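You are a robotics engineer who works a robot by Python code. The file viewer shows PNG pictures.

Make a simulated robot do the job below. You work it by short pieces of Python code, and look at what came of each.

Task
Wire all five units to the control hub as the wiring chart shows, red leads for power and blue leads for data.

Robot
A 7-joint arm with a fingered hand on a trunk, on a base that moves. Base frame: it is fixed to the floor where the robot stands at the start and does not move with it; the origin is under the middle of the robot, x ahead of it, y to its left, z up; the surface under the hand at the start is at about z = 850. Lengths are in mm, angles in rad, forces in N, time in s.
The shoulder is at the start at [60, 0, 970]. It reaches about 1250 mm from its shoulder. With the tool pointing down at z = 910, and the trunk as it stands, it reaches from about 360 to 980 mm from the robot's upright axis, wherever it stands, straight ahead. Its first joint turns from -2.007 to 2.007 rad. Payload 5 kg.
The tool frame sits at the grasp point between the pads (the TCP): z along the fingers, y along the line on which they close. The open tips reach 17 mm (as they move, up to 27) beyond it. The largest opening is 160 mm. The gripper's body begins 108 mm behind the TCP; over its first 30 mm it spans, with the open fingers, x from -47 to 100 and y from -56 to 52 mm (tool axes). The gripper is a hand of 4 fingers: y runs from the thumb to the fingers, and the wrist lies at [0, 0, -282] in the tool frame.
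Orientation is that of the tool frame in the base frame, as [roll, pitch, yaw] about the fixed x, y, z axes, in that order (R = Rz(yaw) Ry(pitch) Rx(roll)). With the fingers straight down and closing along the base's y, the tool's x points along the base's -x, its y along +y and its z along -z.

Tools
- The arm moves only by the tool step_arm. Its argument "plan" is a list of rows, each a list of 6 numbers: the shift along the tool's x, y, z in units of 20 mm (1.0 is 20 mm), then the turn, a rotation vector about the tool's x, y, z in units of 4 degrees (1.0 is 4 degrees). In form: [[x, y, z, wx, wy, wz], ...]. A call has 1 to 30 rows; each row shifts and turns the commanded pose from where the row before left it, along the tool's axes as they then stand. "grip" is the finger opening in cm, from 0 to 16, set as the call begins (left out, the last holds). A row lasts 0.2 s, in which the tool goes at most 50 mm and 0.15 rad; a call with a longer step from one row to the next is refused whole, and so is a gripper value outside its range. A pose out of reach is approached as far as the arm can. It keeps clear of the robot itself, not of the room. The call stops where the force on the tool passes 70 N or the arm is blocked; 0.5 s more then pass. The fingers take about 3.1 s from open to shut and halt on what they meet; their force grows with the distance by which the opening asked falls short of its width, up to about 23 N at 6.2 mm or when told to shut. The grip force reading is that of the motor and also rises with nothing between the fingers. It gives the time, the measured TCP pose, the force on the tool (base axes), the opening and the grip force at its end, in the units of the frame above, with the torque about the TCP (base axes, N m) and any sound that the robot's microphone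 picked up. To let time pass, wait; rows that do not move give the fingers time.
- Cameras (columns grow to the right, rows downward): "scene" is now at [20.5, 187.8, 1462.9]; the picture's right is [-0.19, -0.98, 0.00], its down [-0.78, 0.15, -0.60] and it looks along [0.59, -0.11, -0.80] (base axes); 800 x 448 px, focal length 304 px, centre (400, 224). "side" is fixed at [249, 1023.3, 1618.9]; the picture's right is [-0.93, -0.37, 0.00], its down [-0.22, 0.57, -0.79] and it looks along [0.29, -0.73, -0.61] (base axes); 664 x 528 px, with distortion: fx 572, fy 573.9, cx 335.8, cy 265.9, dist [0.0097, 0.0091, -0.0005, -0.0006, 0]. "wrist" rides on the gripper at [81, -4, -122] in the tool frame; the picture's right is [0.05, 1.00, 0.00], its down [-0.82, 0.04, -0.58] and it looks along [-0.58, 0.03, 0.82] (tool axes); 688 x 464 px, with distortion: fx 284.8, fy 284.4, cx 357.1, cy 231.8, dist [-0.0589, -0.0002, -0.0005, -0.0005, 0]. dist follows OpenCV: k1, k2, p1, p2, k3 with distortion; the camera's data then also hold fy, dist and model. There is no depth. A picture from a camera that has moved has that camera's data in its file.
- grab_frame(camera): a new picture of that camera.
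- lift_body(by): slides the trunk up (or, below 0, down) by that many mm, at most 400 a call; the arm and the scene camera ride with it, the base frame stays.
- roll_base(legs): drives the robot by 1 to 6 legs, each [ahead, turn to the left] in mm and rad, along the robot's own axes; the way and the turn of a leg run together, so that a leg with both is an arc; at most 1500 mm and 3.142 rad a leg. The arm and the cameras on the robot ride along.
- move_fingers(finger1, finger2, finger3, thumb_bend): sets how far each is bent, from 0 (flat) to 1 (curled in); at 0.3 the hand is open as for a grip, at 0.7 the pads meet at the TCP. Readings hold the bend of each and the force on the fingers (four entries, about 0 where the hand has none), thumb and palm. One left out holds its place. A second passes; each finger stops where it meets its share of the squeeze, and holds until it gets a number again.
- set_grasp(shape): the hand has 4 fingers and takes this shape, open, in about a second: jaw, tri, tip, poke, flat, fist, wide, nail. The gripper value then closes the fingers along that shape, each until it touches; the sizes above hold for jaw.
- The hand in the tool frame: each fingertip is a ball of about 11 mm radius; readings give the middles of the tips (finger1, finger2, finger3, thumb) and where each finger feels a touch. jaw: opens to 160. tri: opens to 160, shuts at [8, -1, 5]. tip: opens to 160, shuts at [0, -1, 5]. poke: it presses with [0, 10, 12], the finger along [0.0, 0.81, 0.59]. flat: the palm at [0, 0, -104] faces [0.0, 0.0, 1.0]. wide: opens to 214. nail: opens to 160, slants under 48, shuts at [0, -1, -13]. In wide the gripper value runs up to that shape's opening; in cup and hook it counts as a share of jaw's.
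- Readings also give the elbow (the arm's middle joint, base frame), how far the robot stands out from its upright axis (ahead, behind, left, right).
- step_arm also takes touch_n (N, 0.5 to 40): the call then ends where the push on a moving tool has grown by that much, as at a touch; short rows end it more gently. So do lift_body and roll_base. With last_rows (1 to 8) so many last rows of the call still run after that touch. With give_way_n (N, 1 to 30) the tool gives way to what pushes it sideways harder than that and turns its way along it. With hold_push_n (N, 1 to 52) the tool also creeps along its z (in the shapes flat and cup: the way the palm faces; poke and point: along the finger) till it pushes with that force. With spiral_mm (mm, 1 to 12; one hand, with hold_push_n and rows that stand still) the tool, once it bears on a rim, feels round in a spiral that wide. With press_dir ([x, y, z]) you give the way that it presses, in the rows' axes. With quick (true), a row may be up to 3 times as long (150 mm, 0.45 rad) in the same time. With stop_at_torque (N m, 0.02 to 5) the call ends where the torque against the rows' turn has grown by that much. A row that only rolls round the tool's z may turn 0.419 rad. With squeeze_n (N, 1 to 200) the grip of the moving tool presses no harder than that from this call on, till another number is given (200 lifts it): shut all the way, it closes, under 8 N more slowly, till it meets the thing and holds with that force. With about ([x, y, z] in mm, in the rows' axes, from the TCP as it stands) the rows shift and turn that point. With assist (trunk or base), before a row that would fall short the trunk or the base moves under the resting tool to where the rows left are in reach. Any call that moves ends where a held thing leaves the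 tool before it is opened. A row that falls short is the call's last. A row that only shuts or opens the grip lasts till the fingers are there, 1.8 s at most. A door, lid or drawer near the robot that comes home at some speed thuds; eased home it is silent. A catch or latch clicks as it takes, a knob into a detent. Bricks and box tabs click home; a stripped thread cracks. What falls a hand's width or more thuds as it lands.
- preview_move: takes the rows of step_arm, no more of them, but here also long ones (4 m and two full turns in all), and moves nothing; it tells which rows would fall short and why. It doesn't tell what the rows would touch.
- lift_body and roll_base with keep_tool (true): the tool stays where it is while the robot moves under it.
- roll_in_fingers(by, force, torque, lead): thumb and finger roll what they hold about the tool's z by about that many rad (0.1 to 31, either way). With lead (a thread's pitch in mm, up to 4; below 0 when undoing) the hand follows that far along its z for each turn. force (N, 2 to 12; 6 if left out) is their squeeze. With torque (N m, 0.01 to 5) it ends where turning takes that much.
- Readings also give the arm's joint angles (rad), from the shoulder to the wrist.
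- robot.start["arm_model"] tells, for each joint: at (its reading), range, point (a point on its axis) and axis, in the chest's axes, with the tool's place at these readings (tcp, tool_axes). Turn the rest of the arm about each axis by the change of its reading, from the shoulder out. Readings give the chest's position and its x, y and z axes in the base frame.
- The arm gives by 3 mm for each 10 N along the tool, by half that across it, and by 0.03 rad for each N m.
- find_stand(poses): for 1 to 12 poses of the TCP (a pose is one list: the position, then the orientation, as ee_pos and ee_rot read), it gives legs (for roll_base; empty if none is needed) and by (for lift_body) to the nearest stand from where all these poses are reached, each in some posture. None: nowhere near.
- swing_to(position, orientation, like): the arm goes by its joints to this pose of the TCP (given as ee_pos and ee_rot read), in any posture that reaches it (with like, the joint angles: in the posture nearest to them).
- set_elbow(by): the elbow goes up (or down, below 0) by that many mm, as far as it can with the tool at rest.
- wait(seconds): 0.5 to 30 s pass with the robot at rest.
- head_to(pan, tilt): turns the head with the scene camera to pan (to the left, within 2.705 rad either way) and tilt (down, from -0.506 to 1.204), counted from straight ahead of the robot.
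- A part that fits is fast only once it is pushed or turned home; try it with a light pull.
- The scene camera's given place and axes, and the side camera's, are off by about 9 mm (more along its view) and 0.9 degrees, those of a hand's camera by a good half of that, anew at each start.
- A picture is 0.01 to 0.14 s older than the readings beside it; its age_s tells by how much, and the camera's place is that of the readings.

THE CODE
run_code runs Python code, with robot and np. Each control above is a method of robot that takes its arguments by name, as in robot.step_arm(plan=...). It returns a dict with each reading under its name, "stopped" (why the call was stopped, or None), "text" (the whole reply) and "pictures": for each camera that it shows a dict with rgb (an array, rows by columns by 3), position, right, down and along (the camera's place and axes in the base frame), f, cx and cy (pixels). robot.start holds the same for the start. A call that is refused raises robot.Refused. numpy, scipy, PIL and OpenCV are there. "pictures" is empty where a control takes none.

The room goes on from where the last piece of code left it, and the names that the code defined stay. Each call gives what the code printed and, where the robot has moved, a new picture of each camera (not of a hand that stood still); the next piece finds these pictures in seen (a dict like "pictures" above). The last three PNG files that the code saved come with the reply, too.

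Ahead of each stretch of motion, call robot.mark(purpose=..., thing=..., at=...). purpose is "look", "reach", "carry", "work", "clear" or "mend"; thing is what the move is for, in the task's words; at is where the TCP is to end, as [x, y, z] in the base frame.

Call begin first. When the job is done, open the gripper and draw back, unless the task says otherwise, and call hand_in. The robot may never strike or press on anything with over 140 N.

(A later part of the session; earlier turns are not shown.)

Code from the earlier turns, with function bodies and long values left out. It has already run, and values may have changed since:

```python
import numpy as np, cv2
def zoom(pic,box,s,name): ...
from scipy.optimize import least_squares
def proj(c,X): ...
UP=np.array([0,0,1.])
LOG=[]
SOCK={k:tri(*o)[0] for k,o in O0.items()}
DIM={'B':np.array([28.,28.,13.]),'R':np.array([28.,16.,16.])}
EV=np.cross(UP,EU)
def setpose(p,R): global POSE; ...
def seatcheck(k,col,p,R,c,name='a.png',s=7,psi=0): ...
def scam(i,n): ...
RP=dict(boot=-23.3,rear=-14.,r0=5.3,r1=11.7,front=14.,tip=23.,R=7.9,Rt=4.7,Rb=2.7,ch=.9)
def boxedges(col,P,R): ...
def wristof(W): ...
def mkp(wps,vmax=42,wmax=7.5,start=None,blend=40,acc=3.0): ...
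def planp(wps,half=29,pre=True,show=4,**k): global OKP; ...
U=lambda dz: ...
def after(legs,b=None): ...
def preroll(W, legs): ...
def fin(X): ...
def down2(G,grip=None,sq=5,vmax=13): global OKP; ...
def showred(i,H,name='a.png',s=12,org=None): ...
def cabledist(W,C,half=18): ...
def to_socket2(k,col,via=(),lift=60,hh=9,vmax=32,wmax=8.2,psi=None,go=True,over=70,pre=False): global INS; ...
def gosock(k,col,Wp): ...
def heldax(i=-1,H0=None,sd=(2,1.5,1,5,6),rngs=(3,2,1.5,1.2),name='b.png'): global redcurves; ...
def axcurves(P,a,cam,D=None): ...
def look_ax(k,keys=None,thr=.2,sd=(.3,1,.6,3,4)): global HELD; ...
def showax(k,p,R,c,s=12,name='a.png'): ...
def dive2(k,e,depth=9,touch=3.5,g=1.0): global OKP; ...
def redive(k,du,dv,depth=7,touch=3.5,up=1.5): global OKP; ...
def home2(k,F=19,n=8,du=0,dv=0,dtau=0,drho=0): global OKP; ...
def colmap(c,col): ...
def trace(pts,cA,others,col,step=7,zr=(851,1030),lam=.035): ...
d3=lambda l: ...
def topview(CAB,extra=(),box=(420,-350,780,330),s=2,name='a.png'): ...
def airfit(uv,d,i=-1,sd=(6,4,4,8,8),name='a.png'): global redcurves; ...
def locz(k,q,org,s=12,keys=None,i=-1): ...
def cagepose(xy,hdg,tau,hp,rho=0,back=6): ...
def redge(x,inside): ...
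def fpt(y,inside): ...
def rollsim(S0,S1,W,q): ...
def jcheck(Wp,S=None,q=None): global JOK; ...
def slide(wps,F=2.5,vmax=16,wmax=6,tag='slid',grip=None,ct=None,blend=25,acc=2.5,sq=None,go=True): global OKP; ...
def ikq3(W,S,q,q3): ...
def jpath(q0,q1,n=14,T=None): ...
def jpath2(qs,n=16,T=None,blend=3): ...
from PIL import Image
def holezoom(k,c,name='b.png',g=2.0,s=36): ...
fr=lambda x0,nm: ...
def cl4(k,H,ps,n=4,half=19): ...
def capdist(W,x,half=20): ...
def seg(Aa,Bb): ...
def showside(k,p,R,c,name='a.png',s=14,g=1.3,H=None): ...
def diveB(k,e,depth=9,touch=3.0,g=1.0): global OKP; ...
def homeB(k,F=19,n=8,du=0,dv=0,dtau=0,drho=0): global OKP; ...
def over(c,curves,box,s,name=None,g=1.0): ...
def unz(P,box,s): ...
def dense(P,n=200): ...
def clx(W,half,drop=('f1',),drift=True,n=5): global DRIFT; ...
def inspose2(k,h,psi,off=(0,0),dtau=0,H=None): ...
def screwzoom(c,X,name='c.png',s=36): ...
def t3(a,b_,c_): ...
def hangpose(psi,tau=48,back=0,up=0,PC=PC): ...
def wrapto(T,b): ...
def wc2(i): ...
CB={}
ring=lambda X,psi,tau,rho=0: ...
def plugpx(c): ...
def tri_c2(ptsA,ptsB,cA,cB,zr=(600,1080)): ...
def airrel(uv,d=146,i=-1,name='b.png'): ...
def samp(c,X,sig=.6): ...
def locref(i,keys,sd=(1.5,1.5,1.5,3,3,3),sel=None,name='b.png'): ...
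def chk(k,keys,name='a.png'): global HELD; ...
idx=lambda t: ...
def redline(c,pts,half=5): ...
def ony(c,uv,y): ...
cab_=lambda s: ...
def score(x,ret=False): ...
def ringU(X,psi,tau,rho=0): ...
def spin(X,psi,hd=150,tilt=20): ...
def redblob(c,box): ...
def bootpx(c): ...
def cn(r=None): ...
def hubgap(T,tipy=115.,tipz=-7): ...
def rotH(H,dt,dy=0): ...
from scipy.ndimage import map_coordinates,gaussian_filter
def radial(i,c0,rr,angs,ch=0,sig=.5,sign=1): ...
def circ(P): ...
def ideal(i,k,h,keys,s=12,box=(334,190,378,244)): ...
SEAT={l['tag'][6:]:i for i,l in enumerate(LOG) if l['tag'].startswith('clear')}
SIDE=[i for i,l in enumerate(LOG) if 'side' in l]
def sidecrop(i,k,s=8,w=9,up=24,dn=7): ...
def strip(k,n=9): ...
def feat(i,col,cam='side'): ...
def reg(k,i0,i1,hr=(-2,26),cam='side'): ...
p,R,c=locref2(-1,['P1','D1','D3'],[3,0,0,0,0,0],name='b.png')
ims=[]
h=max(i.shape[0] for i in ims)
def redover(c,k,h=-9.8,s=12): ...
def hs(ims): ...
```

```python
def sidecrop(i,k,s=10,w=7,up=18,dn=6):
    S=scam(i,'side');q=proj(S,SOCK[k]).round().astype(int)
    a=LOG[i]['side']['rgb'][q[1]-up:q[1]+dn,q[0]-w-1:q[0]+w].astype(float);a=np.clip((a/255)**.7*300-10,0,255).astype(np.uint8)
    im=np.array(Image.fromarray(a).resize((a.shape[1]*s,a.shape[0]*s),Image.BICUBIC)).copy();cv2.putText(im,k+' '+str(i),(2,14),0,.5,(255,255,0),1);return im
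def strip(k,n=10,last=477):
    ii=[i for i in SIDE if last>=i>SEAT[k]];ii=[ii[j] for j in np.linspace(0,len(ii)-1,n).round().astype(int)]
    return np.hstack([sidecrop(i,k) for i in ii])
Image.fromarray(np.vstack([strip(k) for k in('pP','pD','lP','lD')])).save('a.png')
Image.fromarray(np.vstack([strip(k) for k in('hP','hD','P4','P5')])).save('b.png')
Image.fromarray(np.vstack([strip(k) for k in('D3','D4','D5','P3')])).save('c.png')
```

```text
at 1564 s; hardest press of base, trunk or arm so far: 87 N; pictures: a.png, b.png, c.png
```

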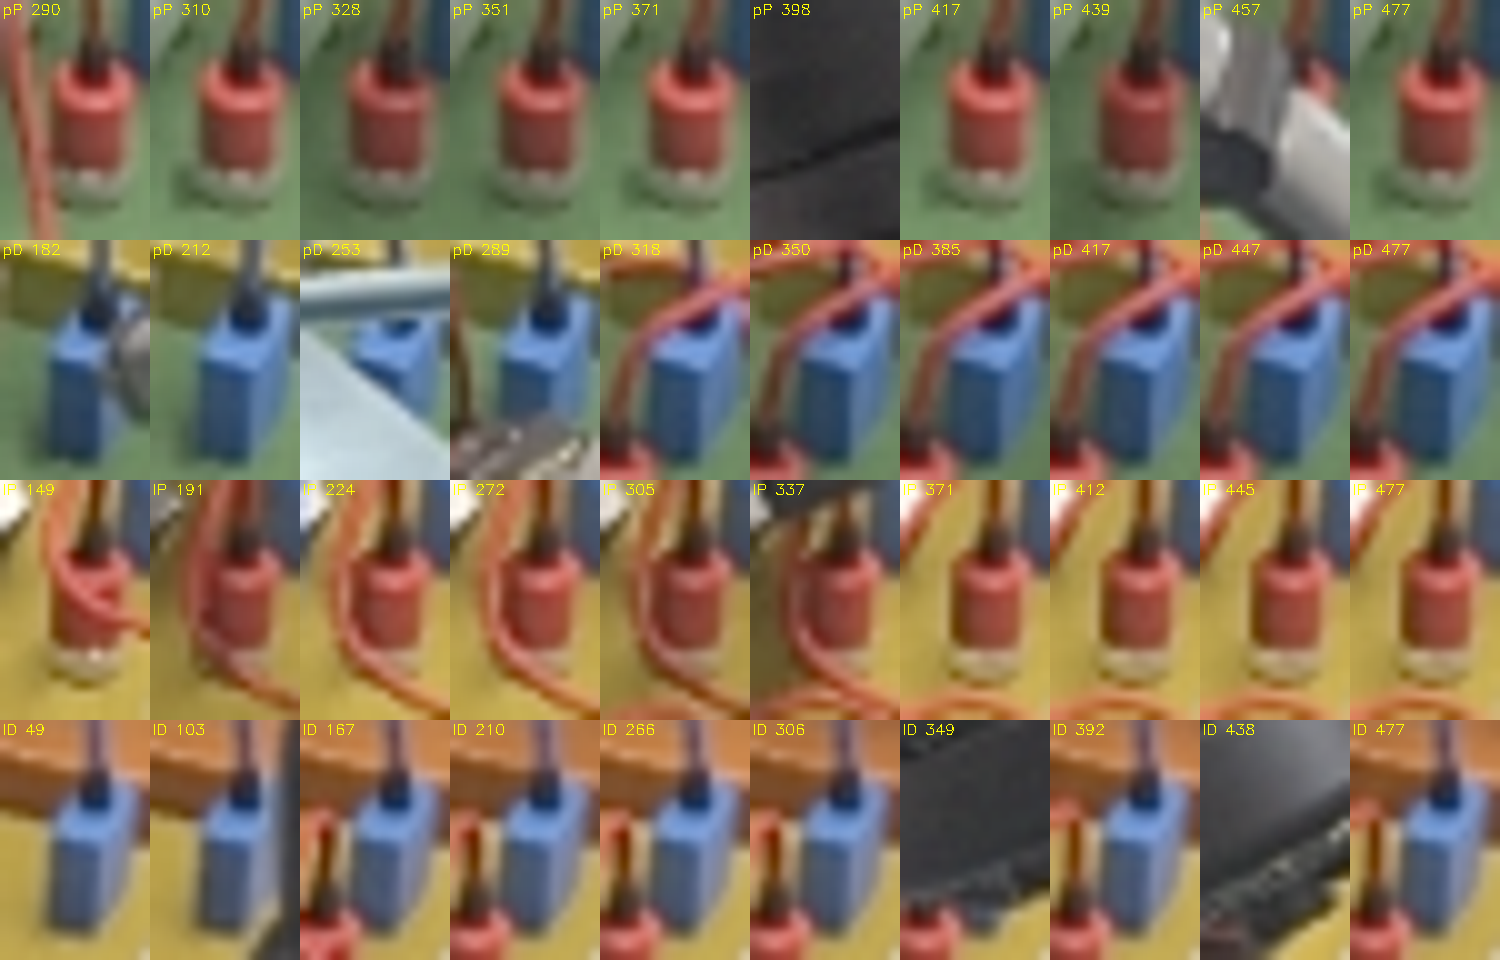

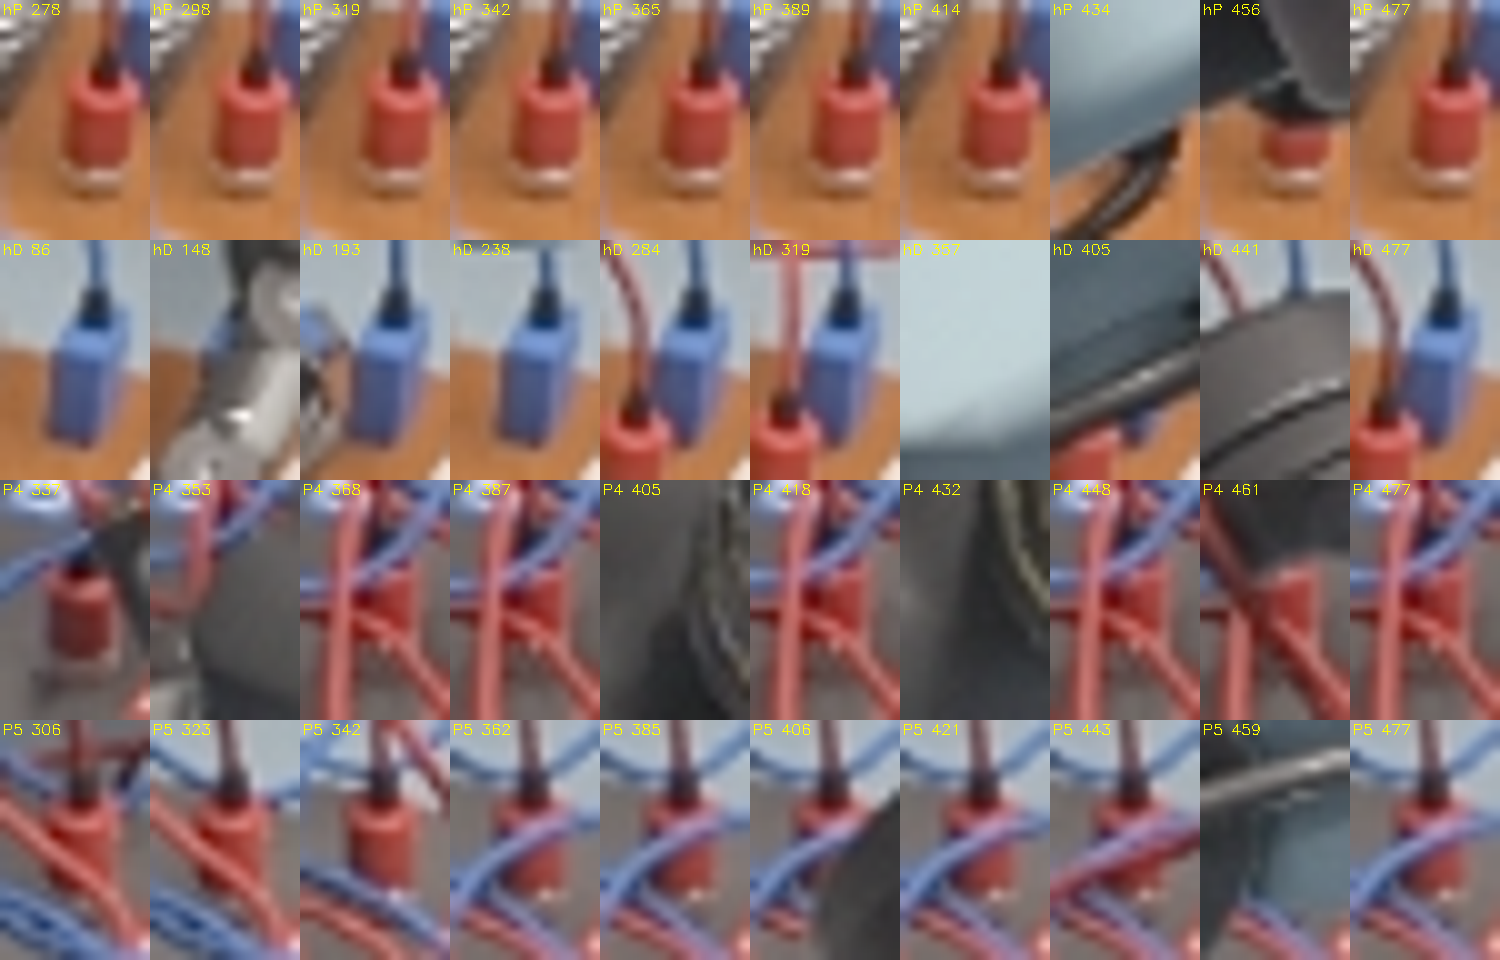

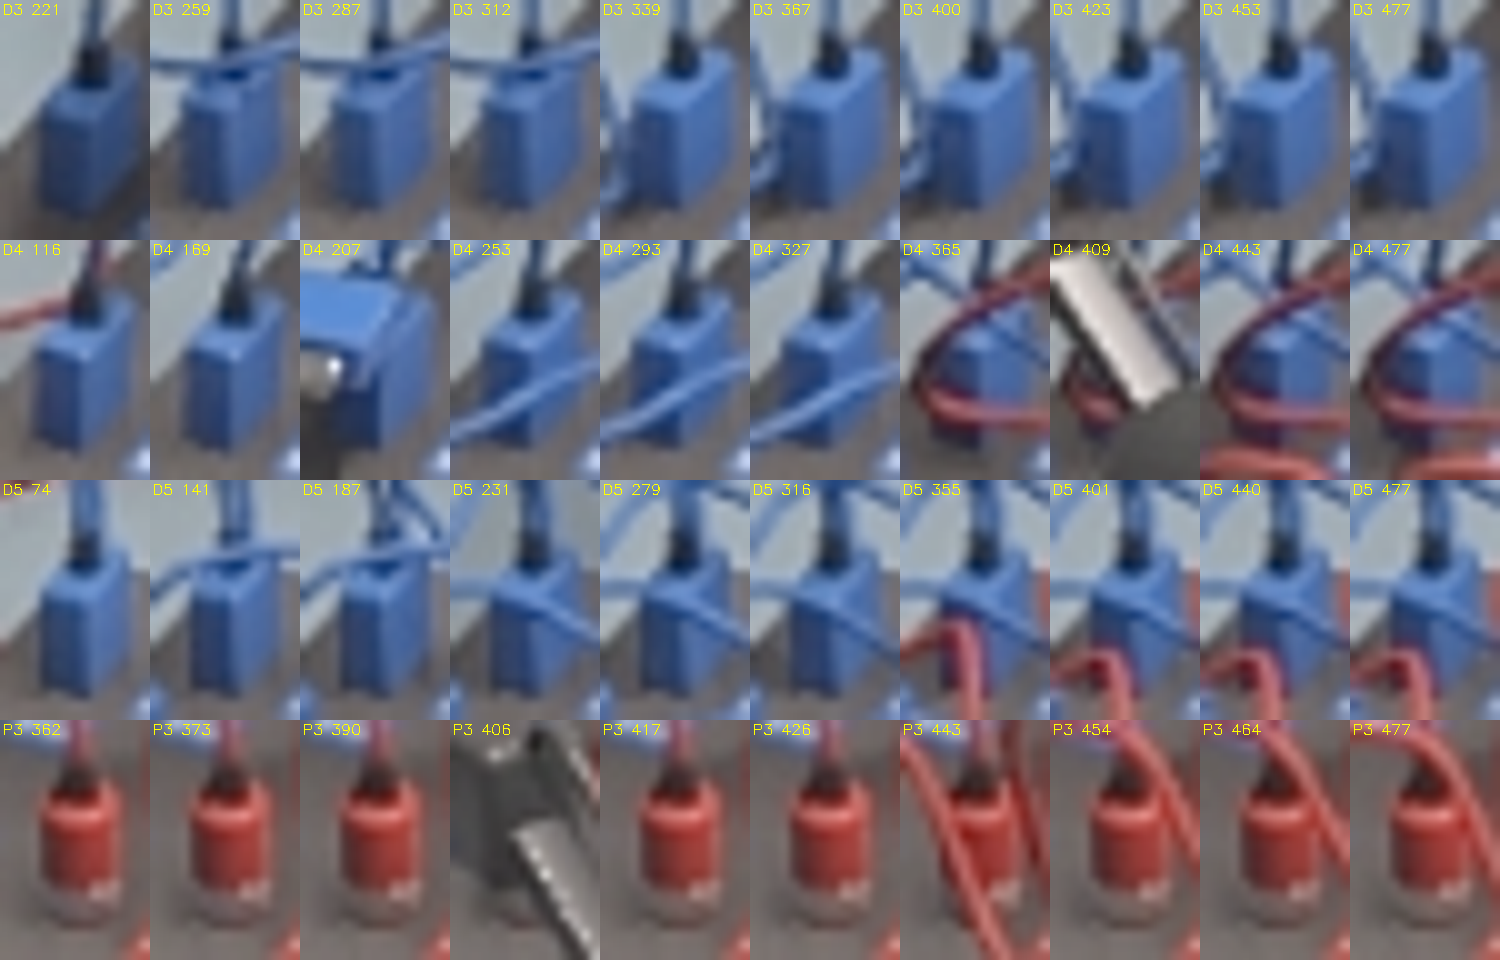

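```python
def blueover(c,k,h=0,s=12):
    Rp=np.array([-UP,-EV,np.cross(-UP,-EV)]).T;cen=SOCK[k]+UP*(DIM['B'][0]/2+h);E=boxedges('B',cen,Rp)
    P=proj(c,np.array([e for ee in E for e in ee]));lo=(P.min(0)-8).astype(int);hi=(P.max(0)+8).astype(int)
    a=c['rgb'][lo[1]:hi[1],lo[0]:hi[0]].astype(float);a=np.clip((a/255)**.6*330-20,0,255).astype(np.uint8)
    im=np.array(Image.fromarray(a).resize((a.shape[1]*s,a.shape[0]*s),Image.BICUBIC)).copy()
    for A,B in E:
        for q in proj(c,A+np.linspace(0,1,6)[:,None]*(B-A)): cv2.circle(im,tuple(((q-lo+.5)*s*16).astype(int)),22,(255,255,0),-1,cv2.LINE_AA,4)
    return im
Image.fromarray(hs([blueover(c,k,s=10) for k in('D2','D3','D4')])).save('a.png')
Image.fromarray(hs([blueover(c,'D5',s=10)]+[redover(c,k,-9.4,s=10) for k in('P4','P5')])).save('b.png')
zoom(c,(430,0,688,270),5,'c.png')
```

```text
at 1564 s; hardest press of base, trunk or arm so far: 87 N; pictures: a.png, b.png, c.png
```

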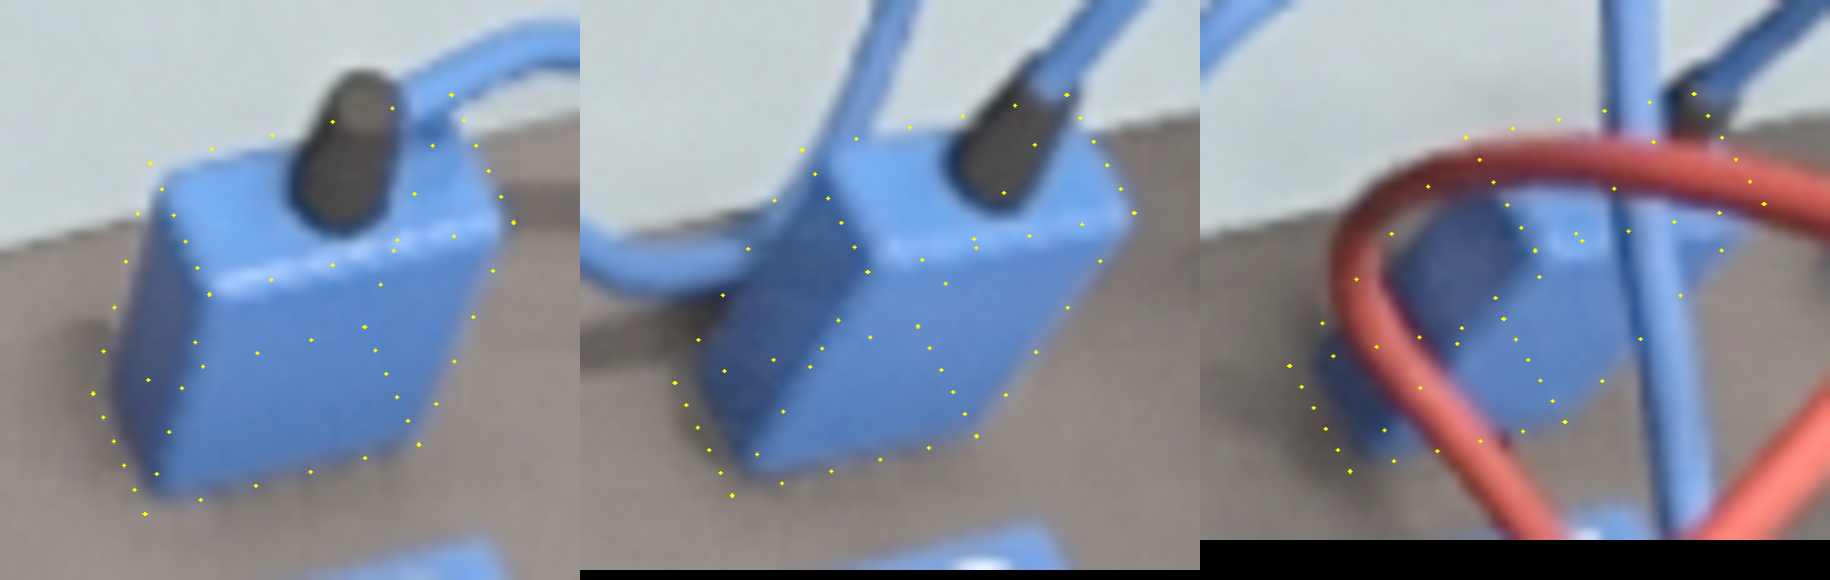

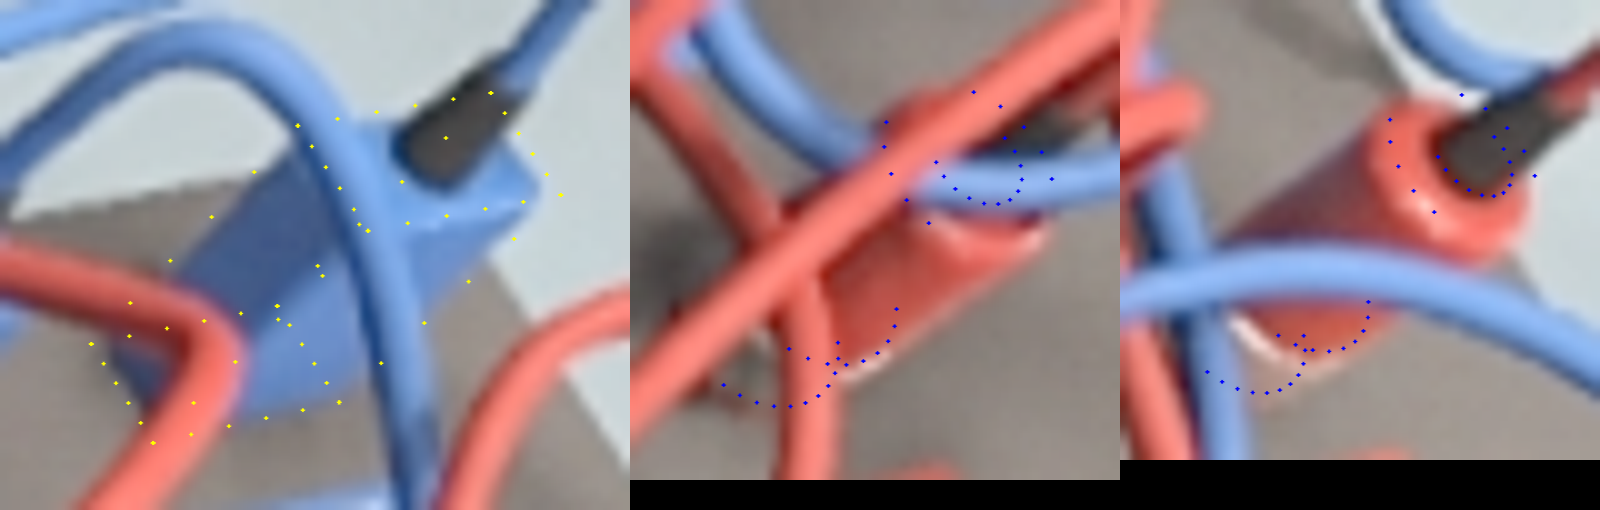

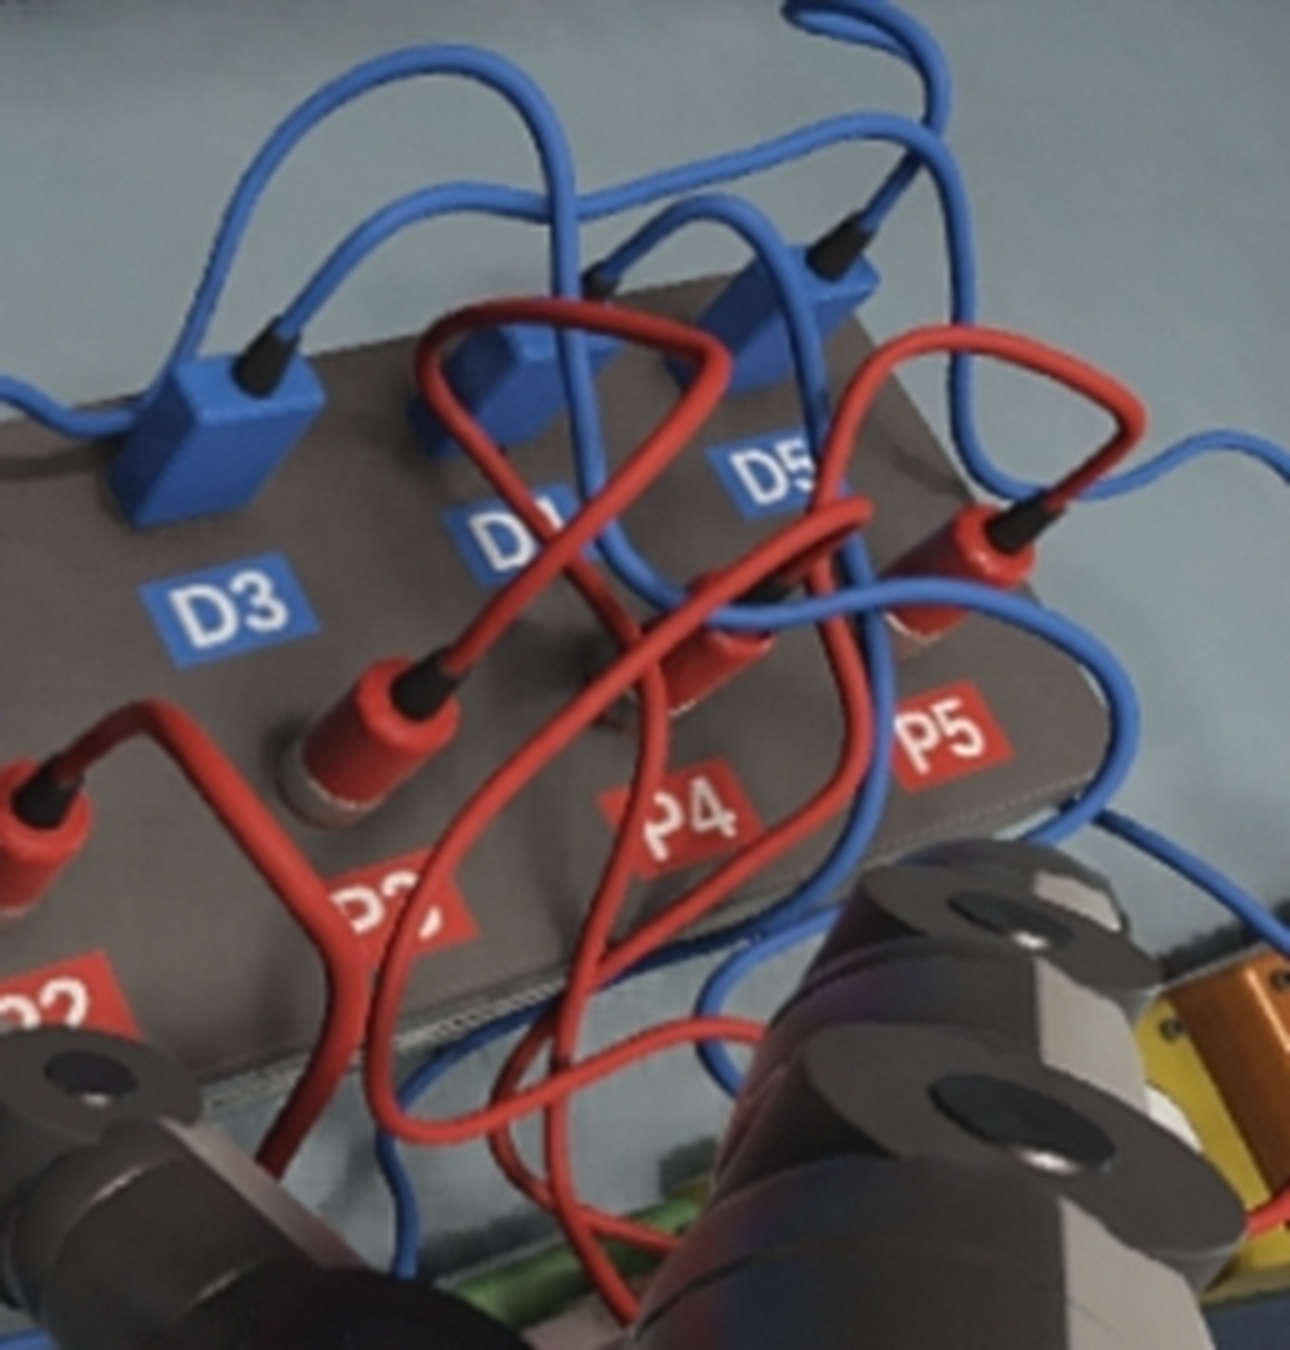

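```python
print({k:np.round(v).astype(int).tolist() for k,v in CB.items()})
print({k:np.round(SOCK[k],1).tolist() for k in SOCK})
c488=c
p480,R480,c480=locref2(480,['P1','D3'],[2.42,.5,0,-.76,2.35,-.14],name=None)
S=scam(477,'side')
over(c488,list(CB.values()),(430,0,688,270),5,'a.png')
q=proj(S,SOCK['D3']).astype(int);print(q)
zoom(LOG[477]['side'],(q[0]-40,q[1]-75,q[0]+100,q[1]+45),10,'b.png')
```

```text
{'hR': [[629, 49, 957], [634, 44, 959], [637, 42, 963], [637, 44, 966], [636, 51, 969], [636, 57, 970], [635, 61, 968], [635, 64, 964], [634, 68, 962], [633, 71, 959], [631, 75, 957], [629, 79, 954], [629, 82, 951], [628, 86, 948], [628, 90, 946], [627, 94, 943], [627, 98, 940], [627, 102, 936], [621, 108, 939], [617, 113, 939], [614, 118, 939], [611, 122, 937], [608, 126, 936], [605, 129, 934], [601, 132, 932], [596, 134, 931], [593, 135, 928], [590, 134, 925], [586, 132, 921], [584, 128, 916], [581, 124, 914], [578, 119, 913], [577, 112, 912], [576, 107, 912], [575, 101, 912], [576, 95, 912], [577, 89, 912], [577, 82, 912], [578, 76, 913], [579, 69, 913], [579, 62, 912], [575, 59, 916], [571, 55, 917], [566, 52, 919], [560, 50, 922], [554, 50, 926], [549, 47, 926], [544, 45, 928], [539, 43, 930], [535, 39, 932], [531, 36, 933], [526, 33, 934], [522, 31, 937], [518, 30, 942], [515, 26, 945], [514, 19, 944], [514, 13, 944], [515, 5, 944], [517, -2, 944], [520, -12, 941], [524, -20, 941], [527, -26, 942], [531, -33, 942], [534, -40, 942], [535, -47, 942], [534, -53, 943], [531, -57, 946], [528, -62, 949], [526, -69, 950], [523, -75, 951], [521, -81, 953], [518, -85, 956], [515, -88, 958], [512, -91, 962], [508, -93, 965], [505, -95, 968], [501, -99, 970], [497, -101, 973], [493, -103, 976]], 'lR': [[697, 56, 925], [693, 52, 923], [687, 51, 923], [681, 49, 923], [673,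 49, 925], [666, 49, 926], [656, 51, 930], [639, 62, 943], [636, 61, 940], [631, 62, 939], [626, 65, 938], [621, 67, 936], [616, 69, 934], [613, 71, 931], [609, 72, 928], [606, 74, 924], [602, 76, 921], [598, 77, 918], [595, 78, 914], [591, 80, 911], [587, 82, 906], [583, 83, 903], [578, 85, 900], [573, 87, 899], [568, 88, 896], [562, 90, 897], [555, 94, 900], [547, 98, 905], [539, 104, 914], [531, 108, 922], [524, 112, 928], [518, 114, 934], [511, 116, 941], [506, 116, 943], [502, 114, 943], [498, 111, 943], [495, 107, 943], [492, 102, 942], [490, 96, 940], [490, 89, 937], [491, 80, 934], [492, 75, 934], [494, 68, 933], [497, 62, 932], [500, 54, 930], [501, 49, 931], [501, 43, 931], [500, 37, 932], [499, 31, 933], [497, 26, 935], [495, 21, 937], [493, 19, 941], [490, 16, 944], [487, 12, 947]], 'pR': [[646, 26, 952], [641, 28, 950], [635, 31, 950], [630, 33, 949], [624, 35, 947], [620, 34, 945], [614, 33, 943], [609, 35, 943], [606, 37, 939], [603, 42, 938], [601, 45, 934], [600, 48, 930], [598, 52, 927], [597, 56, 923], [597, 60, 920], [595, 65, 917], [593, 68, 913], [592, 72, 908], [590, 75, 904], [587, 79, 900], [584, 83, 897], [581, 85, 891], [577, 86, 887], [571, 87, 886], [562, 91, 896], [558, 86, 891], [552, 82, 892], [549, 75, 888], [544, 73, 893], [540, 69, 896], [535, 66, 900], [529, 65, 906], [525, 60, 903], [518, 58, 907], [513, 57, 910], [508, 56, 911], [502, 56, 911], [496, 57, 910], [490, 59, 908], [485, 62, 907], [480, 64, 906], [475, 68, 905], [470, 71, 903], [466, 75, 902], [461, 78, 898]], 'pB': [[494, 68, 895], [492, 91, 945], [494, 88, 950], [497, 82, 949], [500, 77, 948], [503, 70, 945], [507, 63, 942], [510, 59, 942], [515, 54, 940], [521, 52, 939], [526, 52, 938], [531, 53, 936], [537, 55, 934], [542, 56, 931], [547, 58, 927], [553, 60, 924], [558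, 62, 920], [562, 65, 918], [568, 64, 915], [584, 49, 896], [581, 55, 912], [584, 48, 912], [585, 43, 915], [585, 37, 917], [585, 31, 920], [584, 28, 924], [583, 23, 927], [582, 20, 932], [581, 16, 935], [581, 11, 938], [582, 6, 940], [583, 3, 944], [585, 0, 948], [589, -2, 951], [594, -4, 953], [599, -3, 955], [602, -1, 956], [607, 1, 956], [611, 6, 957], [616, 9, 957], [621, 11, 954], [624, 15, 952], [627, 20, 951], [627, 27, 951], [628, 33, 951], [629, 38, 948], [630, 43, 946], [631, 49, 947], [634, 53, 946], [639, 56, 944], [644, 58, 942], [649, 60, 942], [654, 62, 943], [660, 62, 944], [665, 63, 945], [670, 63, 946], [674, 63, 948], [678, 63, 951], [681, 63, 954]]}
{'D1': [710.5, 232.9, 911.3], 'D2': [706.6, 167.3, 911.3], 'D3': [702.7, 101.3, 911.3], 'D4': [699.0, 35.6, 911.3], 'D5': [695.2, -30.1, 911.3], 'P1': [648.5, 236.7, 911.3], 'P2': [644.7, 171.0, 911.3], 'P3': [640.9, 105.2, 911.3], 'P4': [637.2, 39.5, 911.3], 'P5': [633.4, -26.3, 911.3], 'gP': [507.6, 408.8, 887.4], 'gD': [504.8, 358.8, 887.4], 'cP': [499.8, 274.4, 887.4], 'cD': [497.0, 224.5, 887.4], 'pP': [492.1, 139.9, 887.4], 'pD': [489.3, 90.1, 887.4], 'lP': [484.2, 5.5, 887.4], 'lD': [481.6, -44.7, 887.4], 'hP': [476.6, -129.3, 887.4], 'hD': [473.7, -179.2, 887.4]}
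locref [ 3.31 -0.66 -1.43 -5.44 -0.95  0.9 ] rms 0.36
[296 231]
at 1564 s; hardest press of base, trunk or arm so far: 87 N; pictures: a.png, b.png
```

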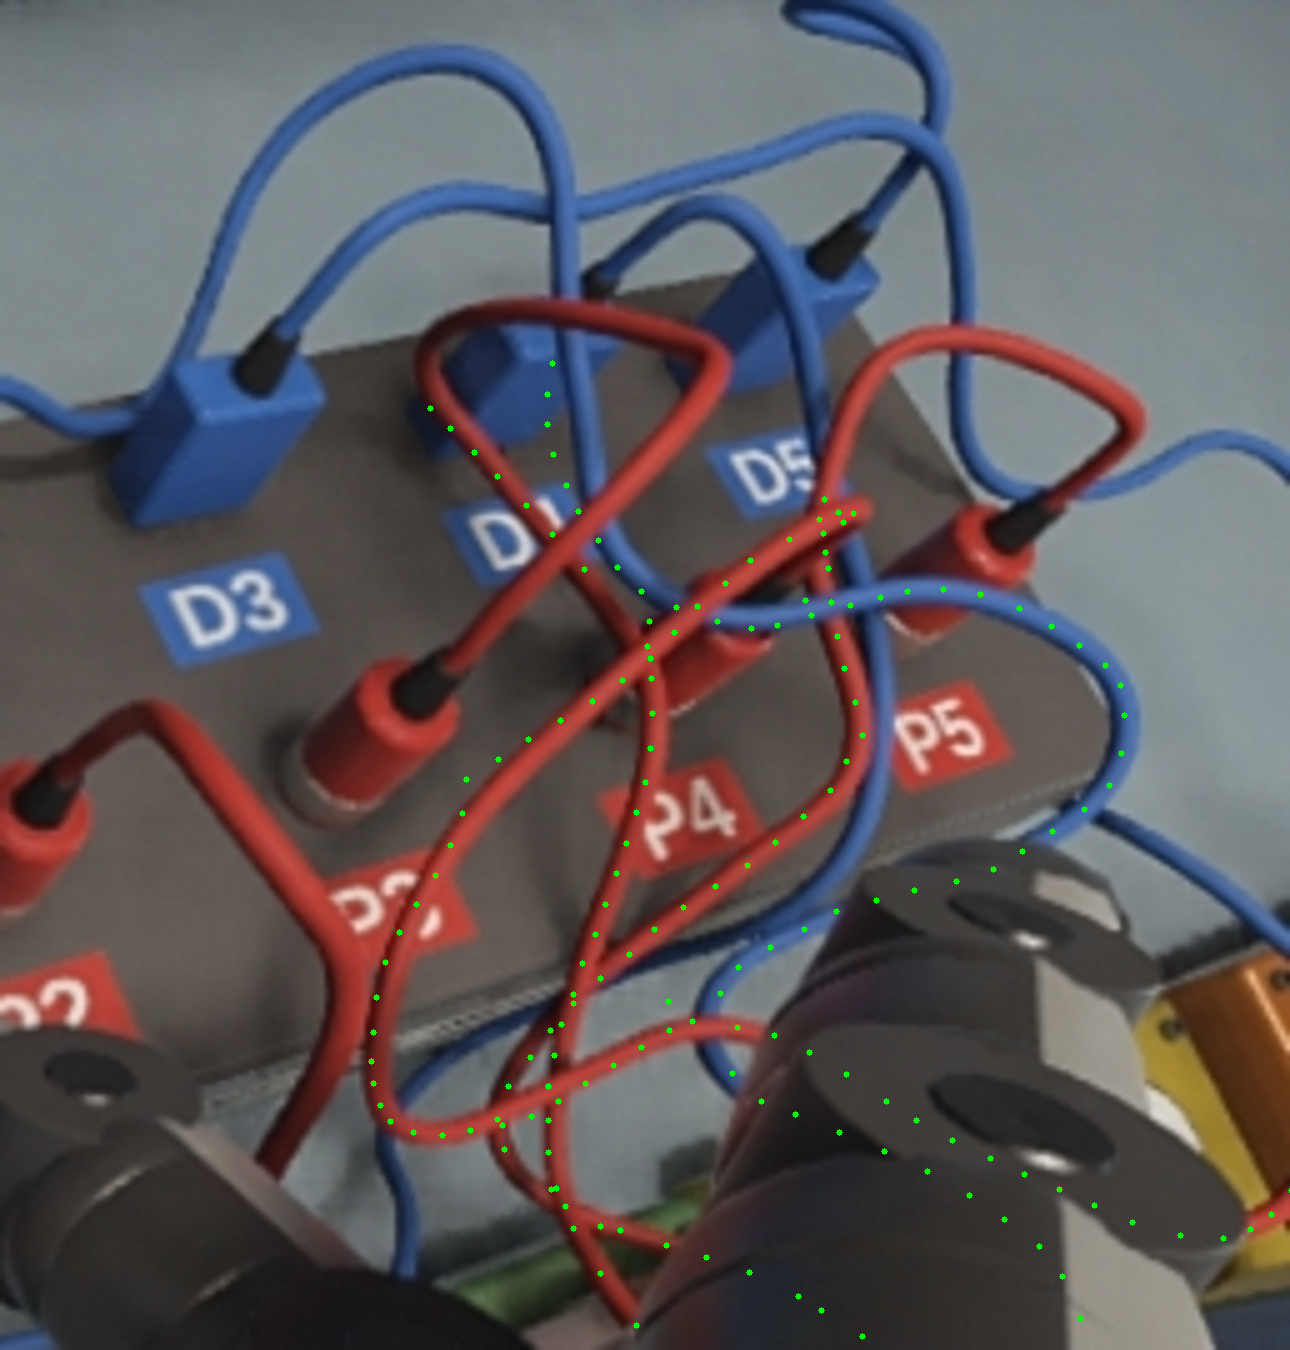

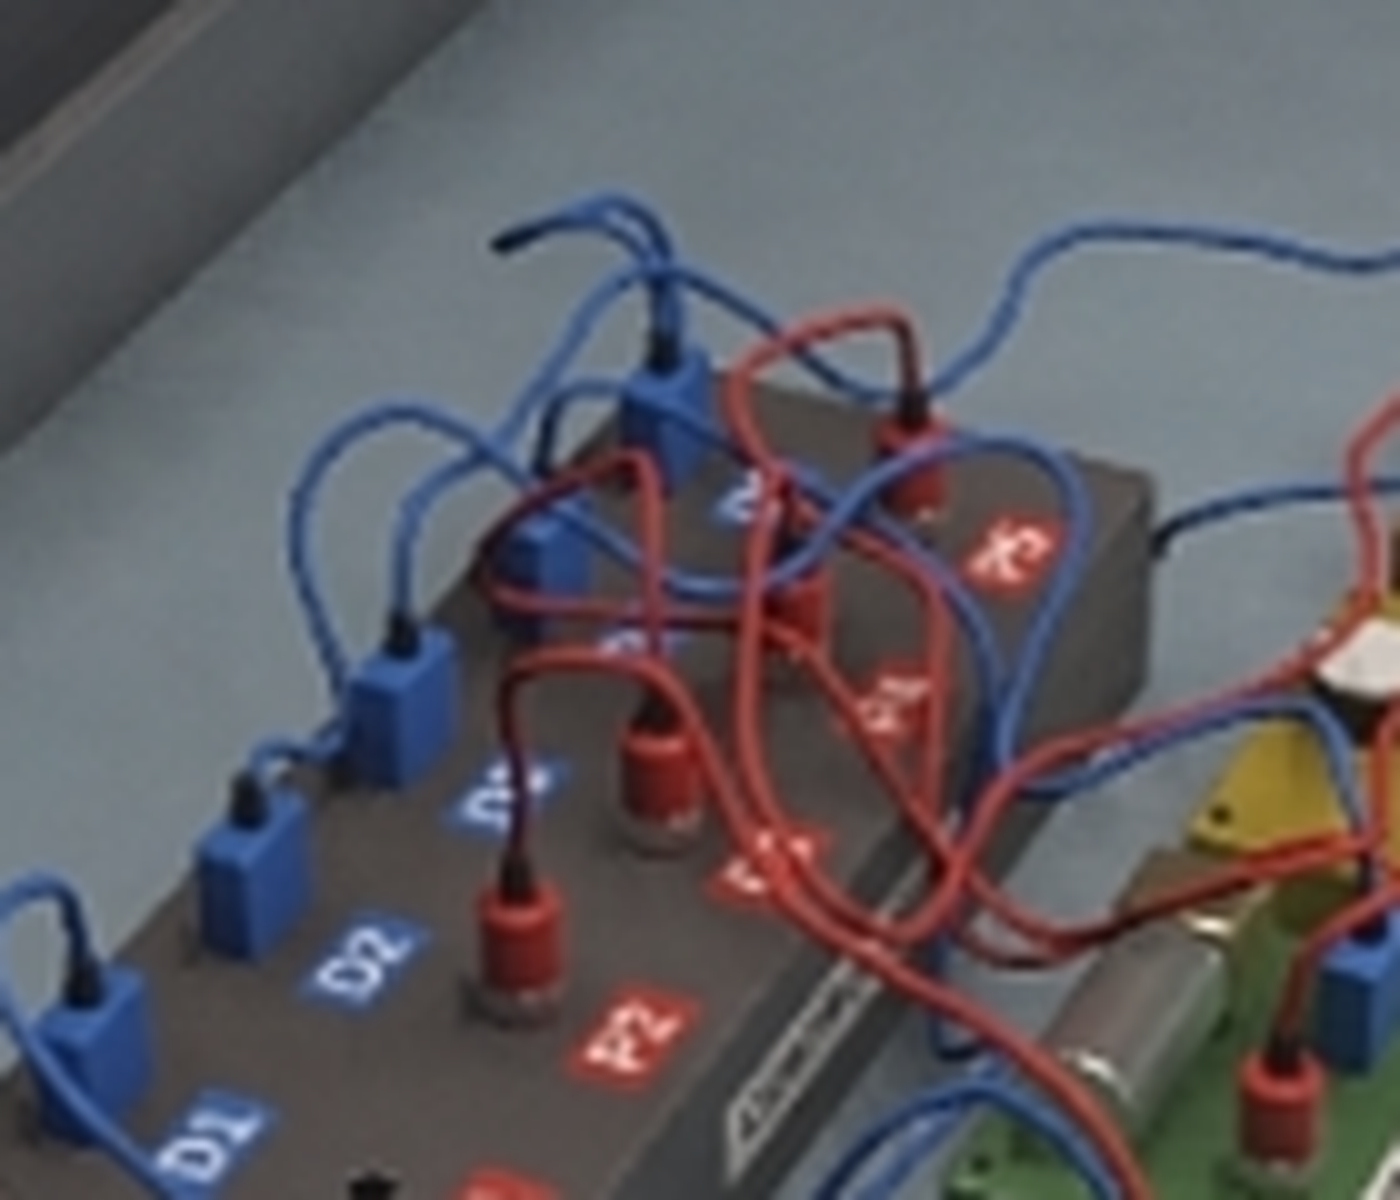

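```python
import io,contextlib
def W5(P): return [(430+x/5-.5,y/5-.5) for x,y in P]
def S10(P): return [(256+x/10-.5,156+y/10-.5) for x,y in P]
def pairs(A,B):
    o=tri_c2(W5(A),S10(B),c488,S,zr=(905,1030));return np.array([x for x in o if x is not None])
CN={}
CN['D2']=pairs([(100,425),(150,405),(180,365),(215,265),(250,165),(330,90),(440,55),(520,95),(560,180),(570,300),(585,450),(620,550),(700,610)],[(310,755),(340,720),(340,690),(310,600),(297,520),(330,440),(400,410),(480,440),(540,490),(600,540),(670,585),(740,585),(820,545)]);print()
CN['D3']=pairs([(285,330),(340,260),(400,210),(470,193),(560,210),(650,195),(760,155),(870,122),(930,145),(960,230)],[(402,620),(403,540),(420,490),(470,462),(510,420),(560,350),(620,285),(670,270),(740,310),(850,390)]);print()
CN['D4']=pairs([(605,275),(650,230),(710,205),(770,245),(805,340),(820,450)],[(545,460),(555,405),(600,385),(660,400),(740,450),(830,500)]);print()
CN['P3']=np.vstack([pairs([(450,660),(560,550),(660,440),(720,365)],[(655,700),(655,560),(648,480),(630,460)]),pairs([(660,335),(560,310),(470,315),(428,360),(450,425),(540,530),(640,640)],[(630,460),(570,485),(510,530),(485,575),(510,600),(620,612),(750,620)])]);print()
CN['P2']=pairs([(70,775),(110,730),(150,712),(200,760),(280,870),(335,950),(345,1020),(275,1160)],[(515,850),(515,760),(510,690),(560,657),(650,662),(710,750),(770,880),(880,965),(1000,1030),(1130,1170)])
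```

```text
(449.5, 84.5) [701. 131. 940.] 2.1
(459.5, 80.5) [725.  91. 906.] 0.9
(465.5, 72.5) [720.  96. 923.] 0.1
(472.5, 52.5) [726.  93. 939.] 0.0
(479.5, 32.5) [726.  98. 959.] 0.2
(495.5, 17.5) [728.  87. 969.] 0.0
(517.5, 10.5) [719.  80. 981.] 0.1
(533.5, 18.5) [722.  51. 966.] 0.0
(541.5, 35.5) [702.  59. 969.] 0.1
(543.5, 59.5) [689.  57. 958.] 0.1
(546.5, 89.5) [671.  51. 941.] 0.1
(553.5, 109.5) [651.  61. 945.] 0.1
(569.5, 121.5) [634.  65. 954.] 0.2

(486.5, 65.5) [701. 101. 951.] 0.2
(497.5, 51.5) [703.  97. 962.] 0.0
(509.5, 41.5) [702.  92. 971.] 0.3
(523.5, 38.1) [695.  90. 979.] 0.0
(541.5, 41.5) [717.  26. 944.] 0.2
(559.5, 38.5) [723. -10. 934.] 0.3
(581.5, 30.5) [708.  -3. 957.] 0.2
(603.5, 23.9) [686.  23. 987.] 0.2
(615.5, 28.5) [689.  -8. 975.] 0.2
(621.5, 45.5) [681. -27. 962.] 0.0

(550.5, 54.5) [686.  59. 967.] 1.0
(559.5, 45.5) [679.  71. 984.] 0.1
(571.5, 40.5) [675.  70. 991.] 0.1
(583.5, 48.5) [680.  35. 973.] 0.1
(590.5, 67.5) [671.  16. 957.] 0.1
(593.5, 89.5) [660.  -2. 937.] 0.1

(519.5, 131.5) [640. 111. 954.] 0.0
(541.5, 109.5) [646.  95. 965.] 0.0
(561.5, 87.5) [653.  80. 975.] 0.0
(573.5, 72.5) [ 635.  131. 1021.] 0.6
(561.5, 66.5) [676.  51. 962.] 0.1
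(541.5, 61.5) [718.  -3. 911.] 1.3
(523.5, 62.5) [675. 105. 981.] 1.6
(515.1, 71.5) [698.  65. 938.] 0.2
(519.5, 84.5) [688.  63. 933.] 0.2
(537.5, 105.5) [663.  60. 934.] 0.2
(557.5, 127.5) [637.  63. 941.] 0.6

(443.5, 154.5) [643. 172. 951.] 1.5
(451.5, 145.5) [653. 153. 936.] 0.0
(459.5, 141.9) [ 618.  210. 1027.] 0.1
(469.5, 151.5) [ 612.  210. 1028.] 0.0
(485.5, 173.5) [ 601.  209. 1030.] 0.7
(496.5, 189.5) [ 599.  186. 1001.] 0.1
(498.5, 203.5) [601. 132. 924.] 0.0
(484.5, 231.5) [584. 176. 959.] 0.0
at 1564 s; hardest press of base, trunk or arm so far: 87 N; pictures: none, as the robot has not moved
```

```python
print([(i,LOG[i]['tag'],np.round(LOG[i]['r']['ee_pos']).tolist()) for i in range(436,489) if 'wrist' in LOG[i] and LOG[i]['r']['ee_pos'][0]>540])
p_,R_,c487=locref2(487,['P1','D1','D3'],[3,0,0,0,0,0],name=None)
p_,R_,c438=locref2(438,['P1','D1','D3'],[3,0,0,0,0,0],name=None)
O=[c480,c487,c438,S]
Wp_={'D2':[(0,385),(50,412),(100,425),(150,405),(180,365),(215,265),(250,165),(330,90),(440,55),(520,95),(560,180),(570,300),(585,450),(620,550),(700,610)],
'D3':[(285,330),(340,260),(400,210),(470,193),(560,210),(650,195),(760,155),(870,122),(930,145),(960,230)],
'D4':[(605,275),(650,230),(710,205),(770,245),(805,340),(820,450)],
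'P3':[(450,660),(560,550),(660,440),(720,365),(660,335),(560,310),(470,315),(428,360),(450,425),(540,530),(640,640)],
'P2':[(70,775),(110,730),(150,712),(200,760),(280,870),(335,950),(345,1020),(275,1160)]}
for k,v in Wp_.items():
    CN[k]=trace(W5(v),c488,O if k!='P2' else [c480,S],'B' if 'D' in k else 'R',step=5,zr=(905,1030));print(k,np.round(CN[k]).astype(int).tolist())
over(S,list(CN.values()),(256,156,396,276),9,'a.png');over(c480,list(CN.values()),(400,40,620,270),5,'b.png')
```

```text
[(436, 'home P2', [641.0, 173.0, 938.0]), (437, 'home P2', [641.0, 174.0, 937.0]), (438, 'clear P2', [603.0, 195.0, 974.0]), (455, 'above P1', [554.0, 261.0, 1082.0]), (456, 'R1a fell', [554.0, 261.0, 1082.0]), (457, 'over R1 arch', [541.0, 313.0, 943.0]), (458, 'astride R1 b', [543.0, 315.0, 902.0]), (459, 'astride R1 c', [544.0, 318.0, 899.0]), (460, 'ring R1 b', [544.0, 318.0, 899.0]), (461, 'R1 lifted b', [546.0, 301.0, 1128.0]), (462, '', [546.0, 301.0, 1128.0]), (478, 'above P1 b', [644.0, 237.0, 1017.0]), (479, '', [644.0, 237.0, 1017.0]), (480, 'above P1', [644.0, 237.0, 1017.0]), (481, 'above P1', [644.0, 239.0, 962.0]), (482, 'near P1', [647.0, 240.0, 950.0]), (483, 'in P1', [644.0, 239.0, 944.0]), (484, 'home P1', [645.0, 239.0, 941.0]), (485, 'firm P1', [646.0, 239.0, 941.0]), (486, 'home P1', [645.0, 240.0, 936.0]), (487, 'home P1', [644.0, 239.0, 934.0]), (488, 'clear P1', [616.0, 251.0, 979.0])]
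locref [ 3.17 -0.13 -0.58 -0.5   2.61  0.34] rms 0.18
locref [  6.52   0.2    0.    -0.99 -11.47  -2.75] rms 0.29
score 2.89 of 4 len 272
D2 [[714, 142, 939], [715, 135, 933], [713, 131, 931], [711, 126, 929], [710, 122, 928], [709, 117, 928], [708, 114, 931], [711, 109, 930], [713, 105, 932], [718, 99, 930], [721, 97, 932], [724, 95, 934], [725, 94, 938], [727, 93, 941], [728, 93, 945], [727, 95, 951], [724, 100, 959], [725, 99, 963], [725, 97, 965], [732, 87, 962], [730, 86, 965], [731, 83, 966], [730, 79, 968], [729, 77, 970], [728, 74, 972], [726, 71, 974], [723, 69, 975], [721, 65, 974], [718, 62, 974], [715, 60, 973], [712, 59, 972], [708, 58, 971], [704, 57, 969], [701, 57, 967], [698, 57, 965], [695, 57, 962], [692, 57, 960], [690, 55, 957], [690, 49, 950], [679, 63, 959], [677, 62, 956], [674, 61, 953], [671, 61, 951], [667, 61, 950], [664, 60, 947], [662, 55, 942], [657, 55, 940], [653, 58, 942], [648, 59, 944], [644, 59, 945], [640, 57, 946], [639, 45, 938]]
score 3.50 of 4 len 160
D3 [[703, 99, 949], [703, 99, 953], [704, 97, 956], [704, 96, 960], [704, 94, 962], [704, 93, 966], [704, 91, 968], [704, 86, 969], [704, 82, 969], [704, 77, 969], [703, 71, 968], [703, 64, 966], [702, 58, 964], [702, 51, 962], [702, 45, 961], [702, 39, 961], [701, 34, 962], [701, 30, 963], [701, 25, 964], [700, 22, 966], [700, 18, 967], [699, 14, 968], [699, 10, 970], [699, 5, 971], [699, 1, 972], [698, -5, 972], [697, -12, 971], [695, -19, 970], [693, -23, 968], [690, -26, 966], [687, -32, 962], [684, -36, 957]]
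score 3.15 of 4 len 70
D4 [[699, 32, 947], [697, 37, 955], [696, 36, 959], [696, 34, 962], [695, 31, 965], [693, 29, 967], [689, 27, 967], [685, 25, 967], [681, 24, 966], [677, 24, 965], [673, 22, 962], [669, 20, 960], [666, 20, 958], [662, 19, 955], [658, 19, 953], [655, 17, 950]]
score 3.58 of 4 len 196
P3 [[642, 105, 948], [642, 104, 952], [642, 103, 955], [643, 102, 959], [643, 101, 962], [644, 99, 964], [645, 97, 967], [646, 96, 969], [646, 94, 971], [647, 92, 974], [648, 91, 976], [649, 89, 978], [650, 87, 980], [651, 84, 982], [653, 81, 984], [654, 79, 985], [656, 76, 984], [661, 73, 981], [666, 72, 977], [670, 71, 975], [674, 71, 972], [678, 69, 969], [682, 68, 965], [687, 66, 960], [691, 64, 955], [695, 64, 951], [699, 62, 945], [701, 62, 940], [701, 60, 934], [699, 57, 930], [696, 55, 926], [692, 53, 924], [687, 53, 924], [684, 50, 922], [679, 50, 923], [673, 50, 924], [668, 51, 926], [663, 52, 927], [658, 51, 928], [654, 50, 928], [649, 50, 929], [644, 52, 931], [640, 51, 931]]
score 1.14 of 2 len 67
P2 [[614, 221, 1030], [615, 219, 1030], [616, 217, 1030], [617, 213, 1028], [617, 211, 1028], [615, 210, 1028], [614, 209, 1027], [612, 208, 1027], [610, 207, 1026], [608, 207, 1026], [605, 207, 1027], [604, 206, 1026], [602, 205, 1024], [600, 204, 1023], [599, 201, 1021], [597, 199, 1018], [596, 197, 1014], [594, 196, 1012], [592, 196, 1010], [590, 197, 1010], [588, 199, 1010], [586, 202, 1011], [585, 203, 1010], [584, 207, 1013], [583, 209, 1012]]
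at 1564 s; hardest press of base, trunk or arm so far: 87 N; pictures: a.png, b.png
```

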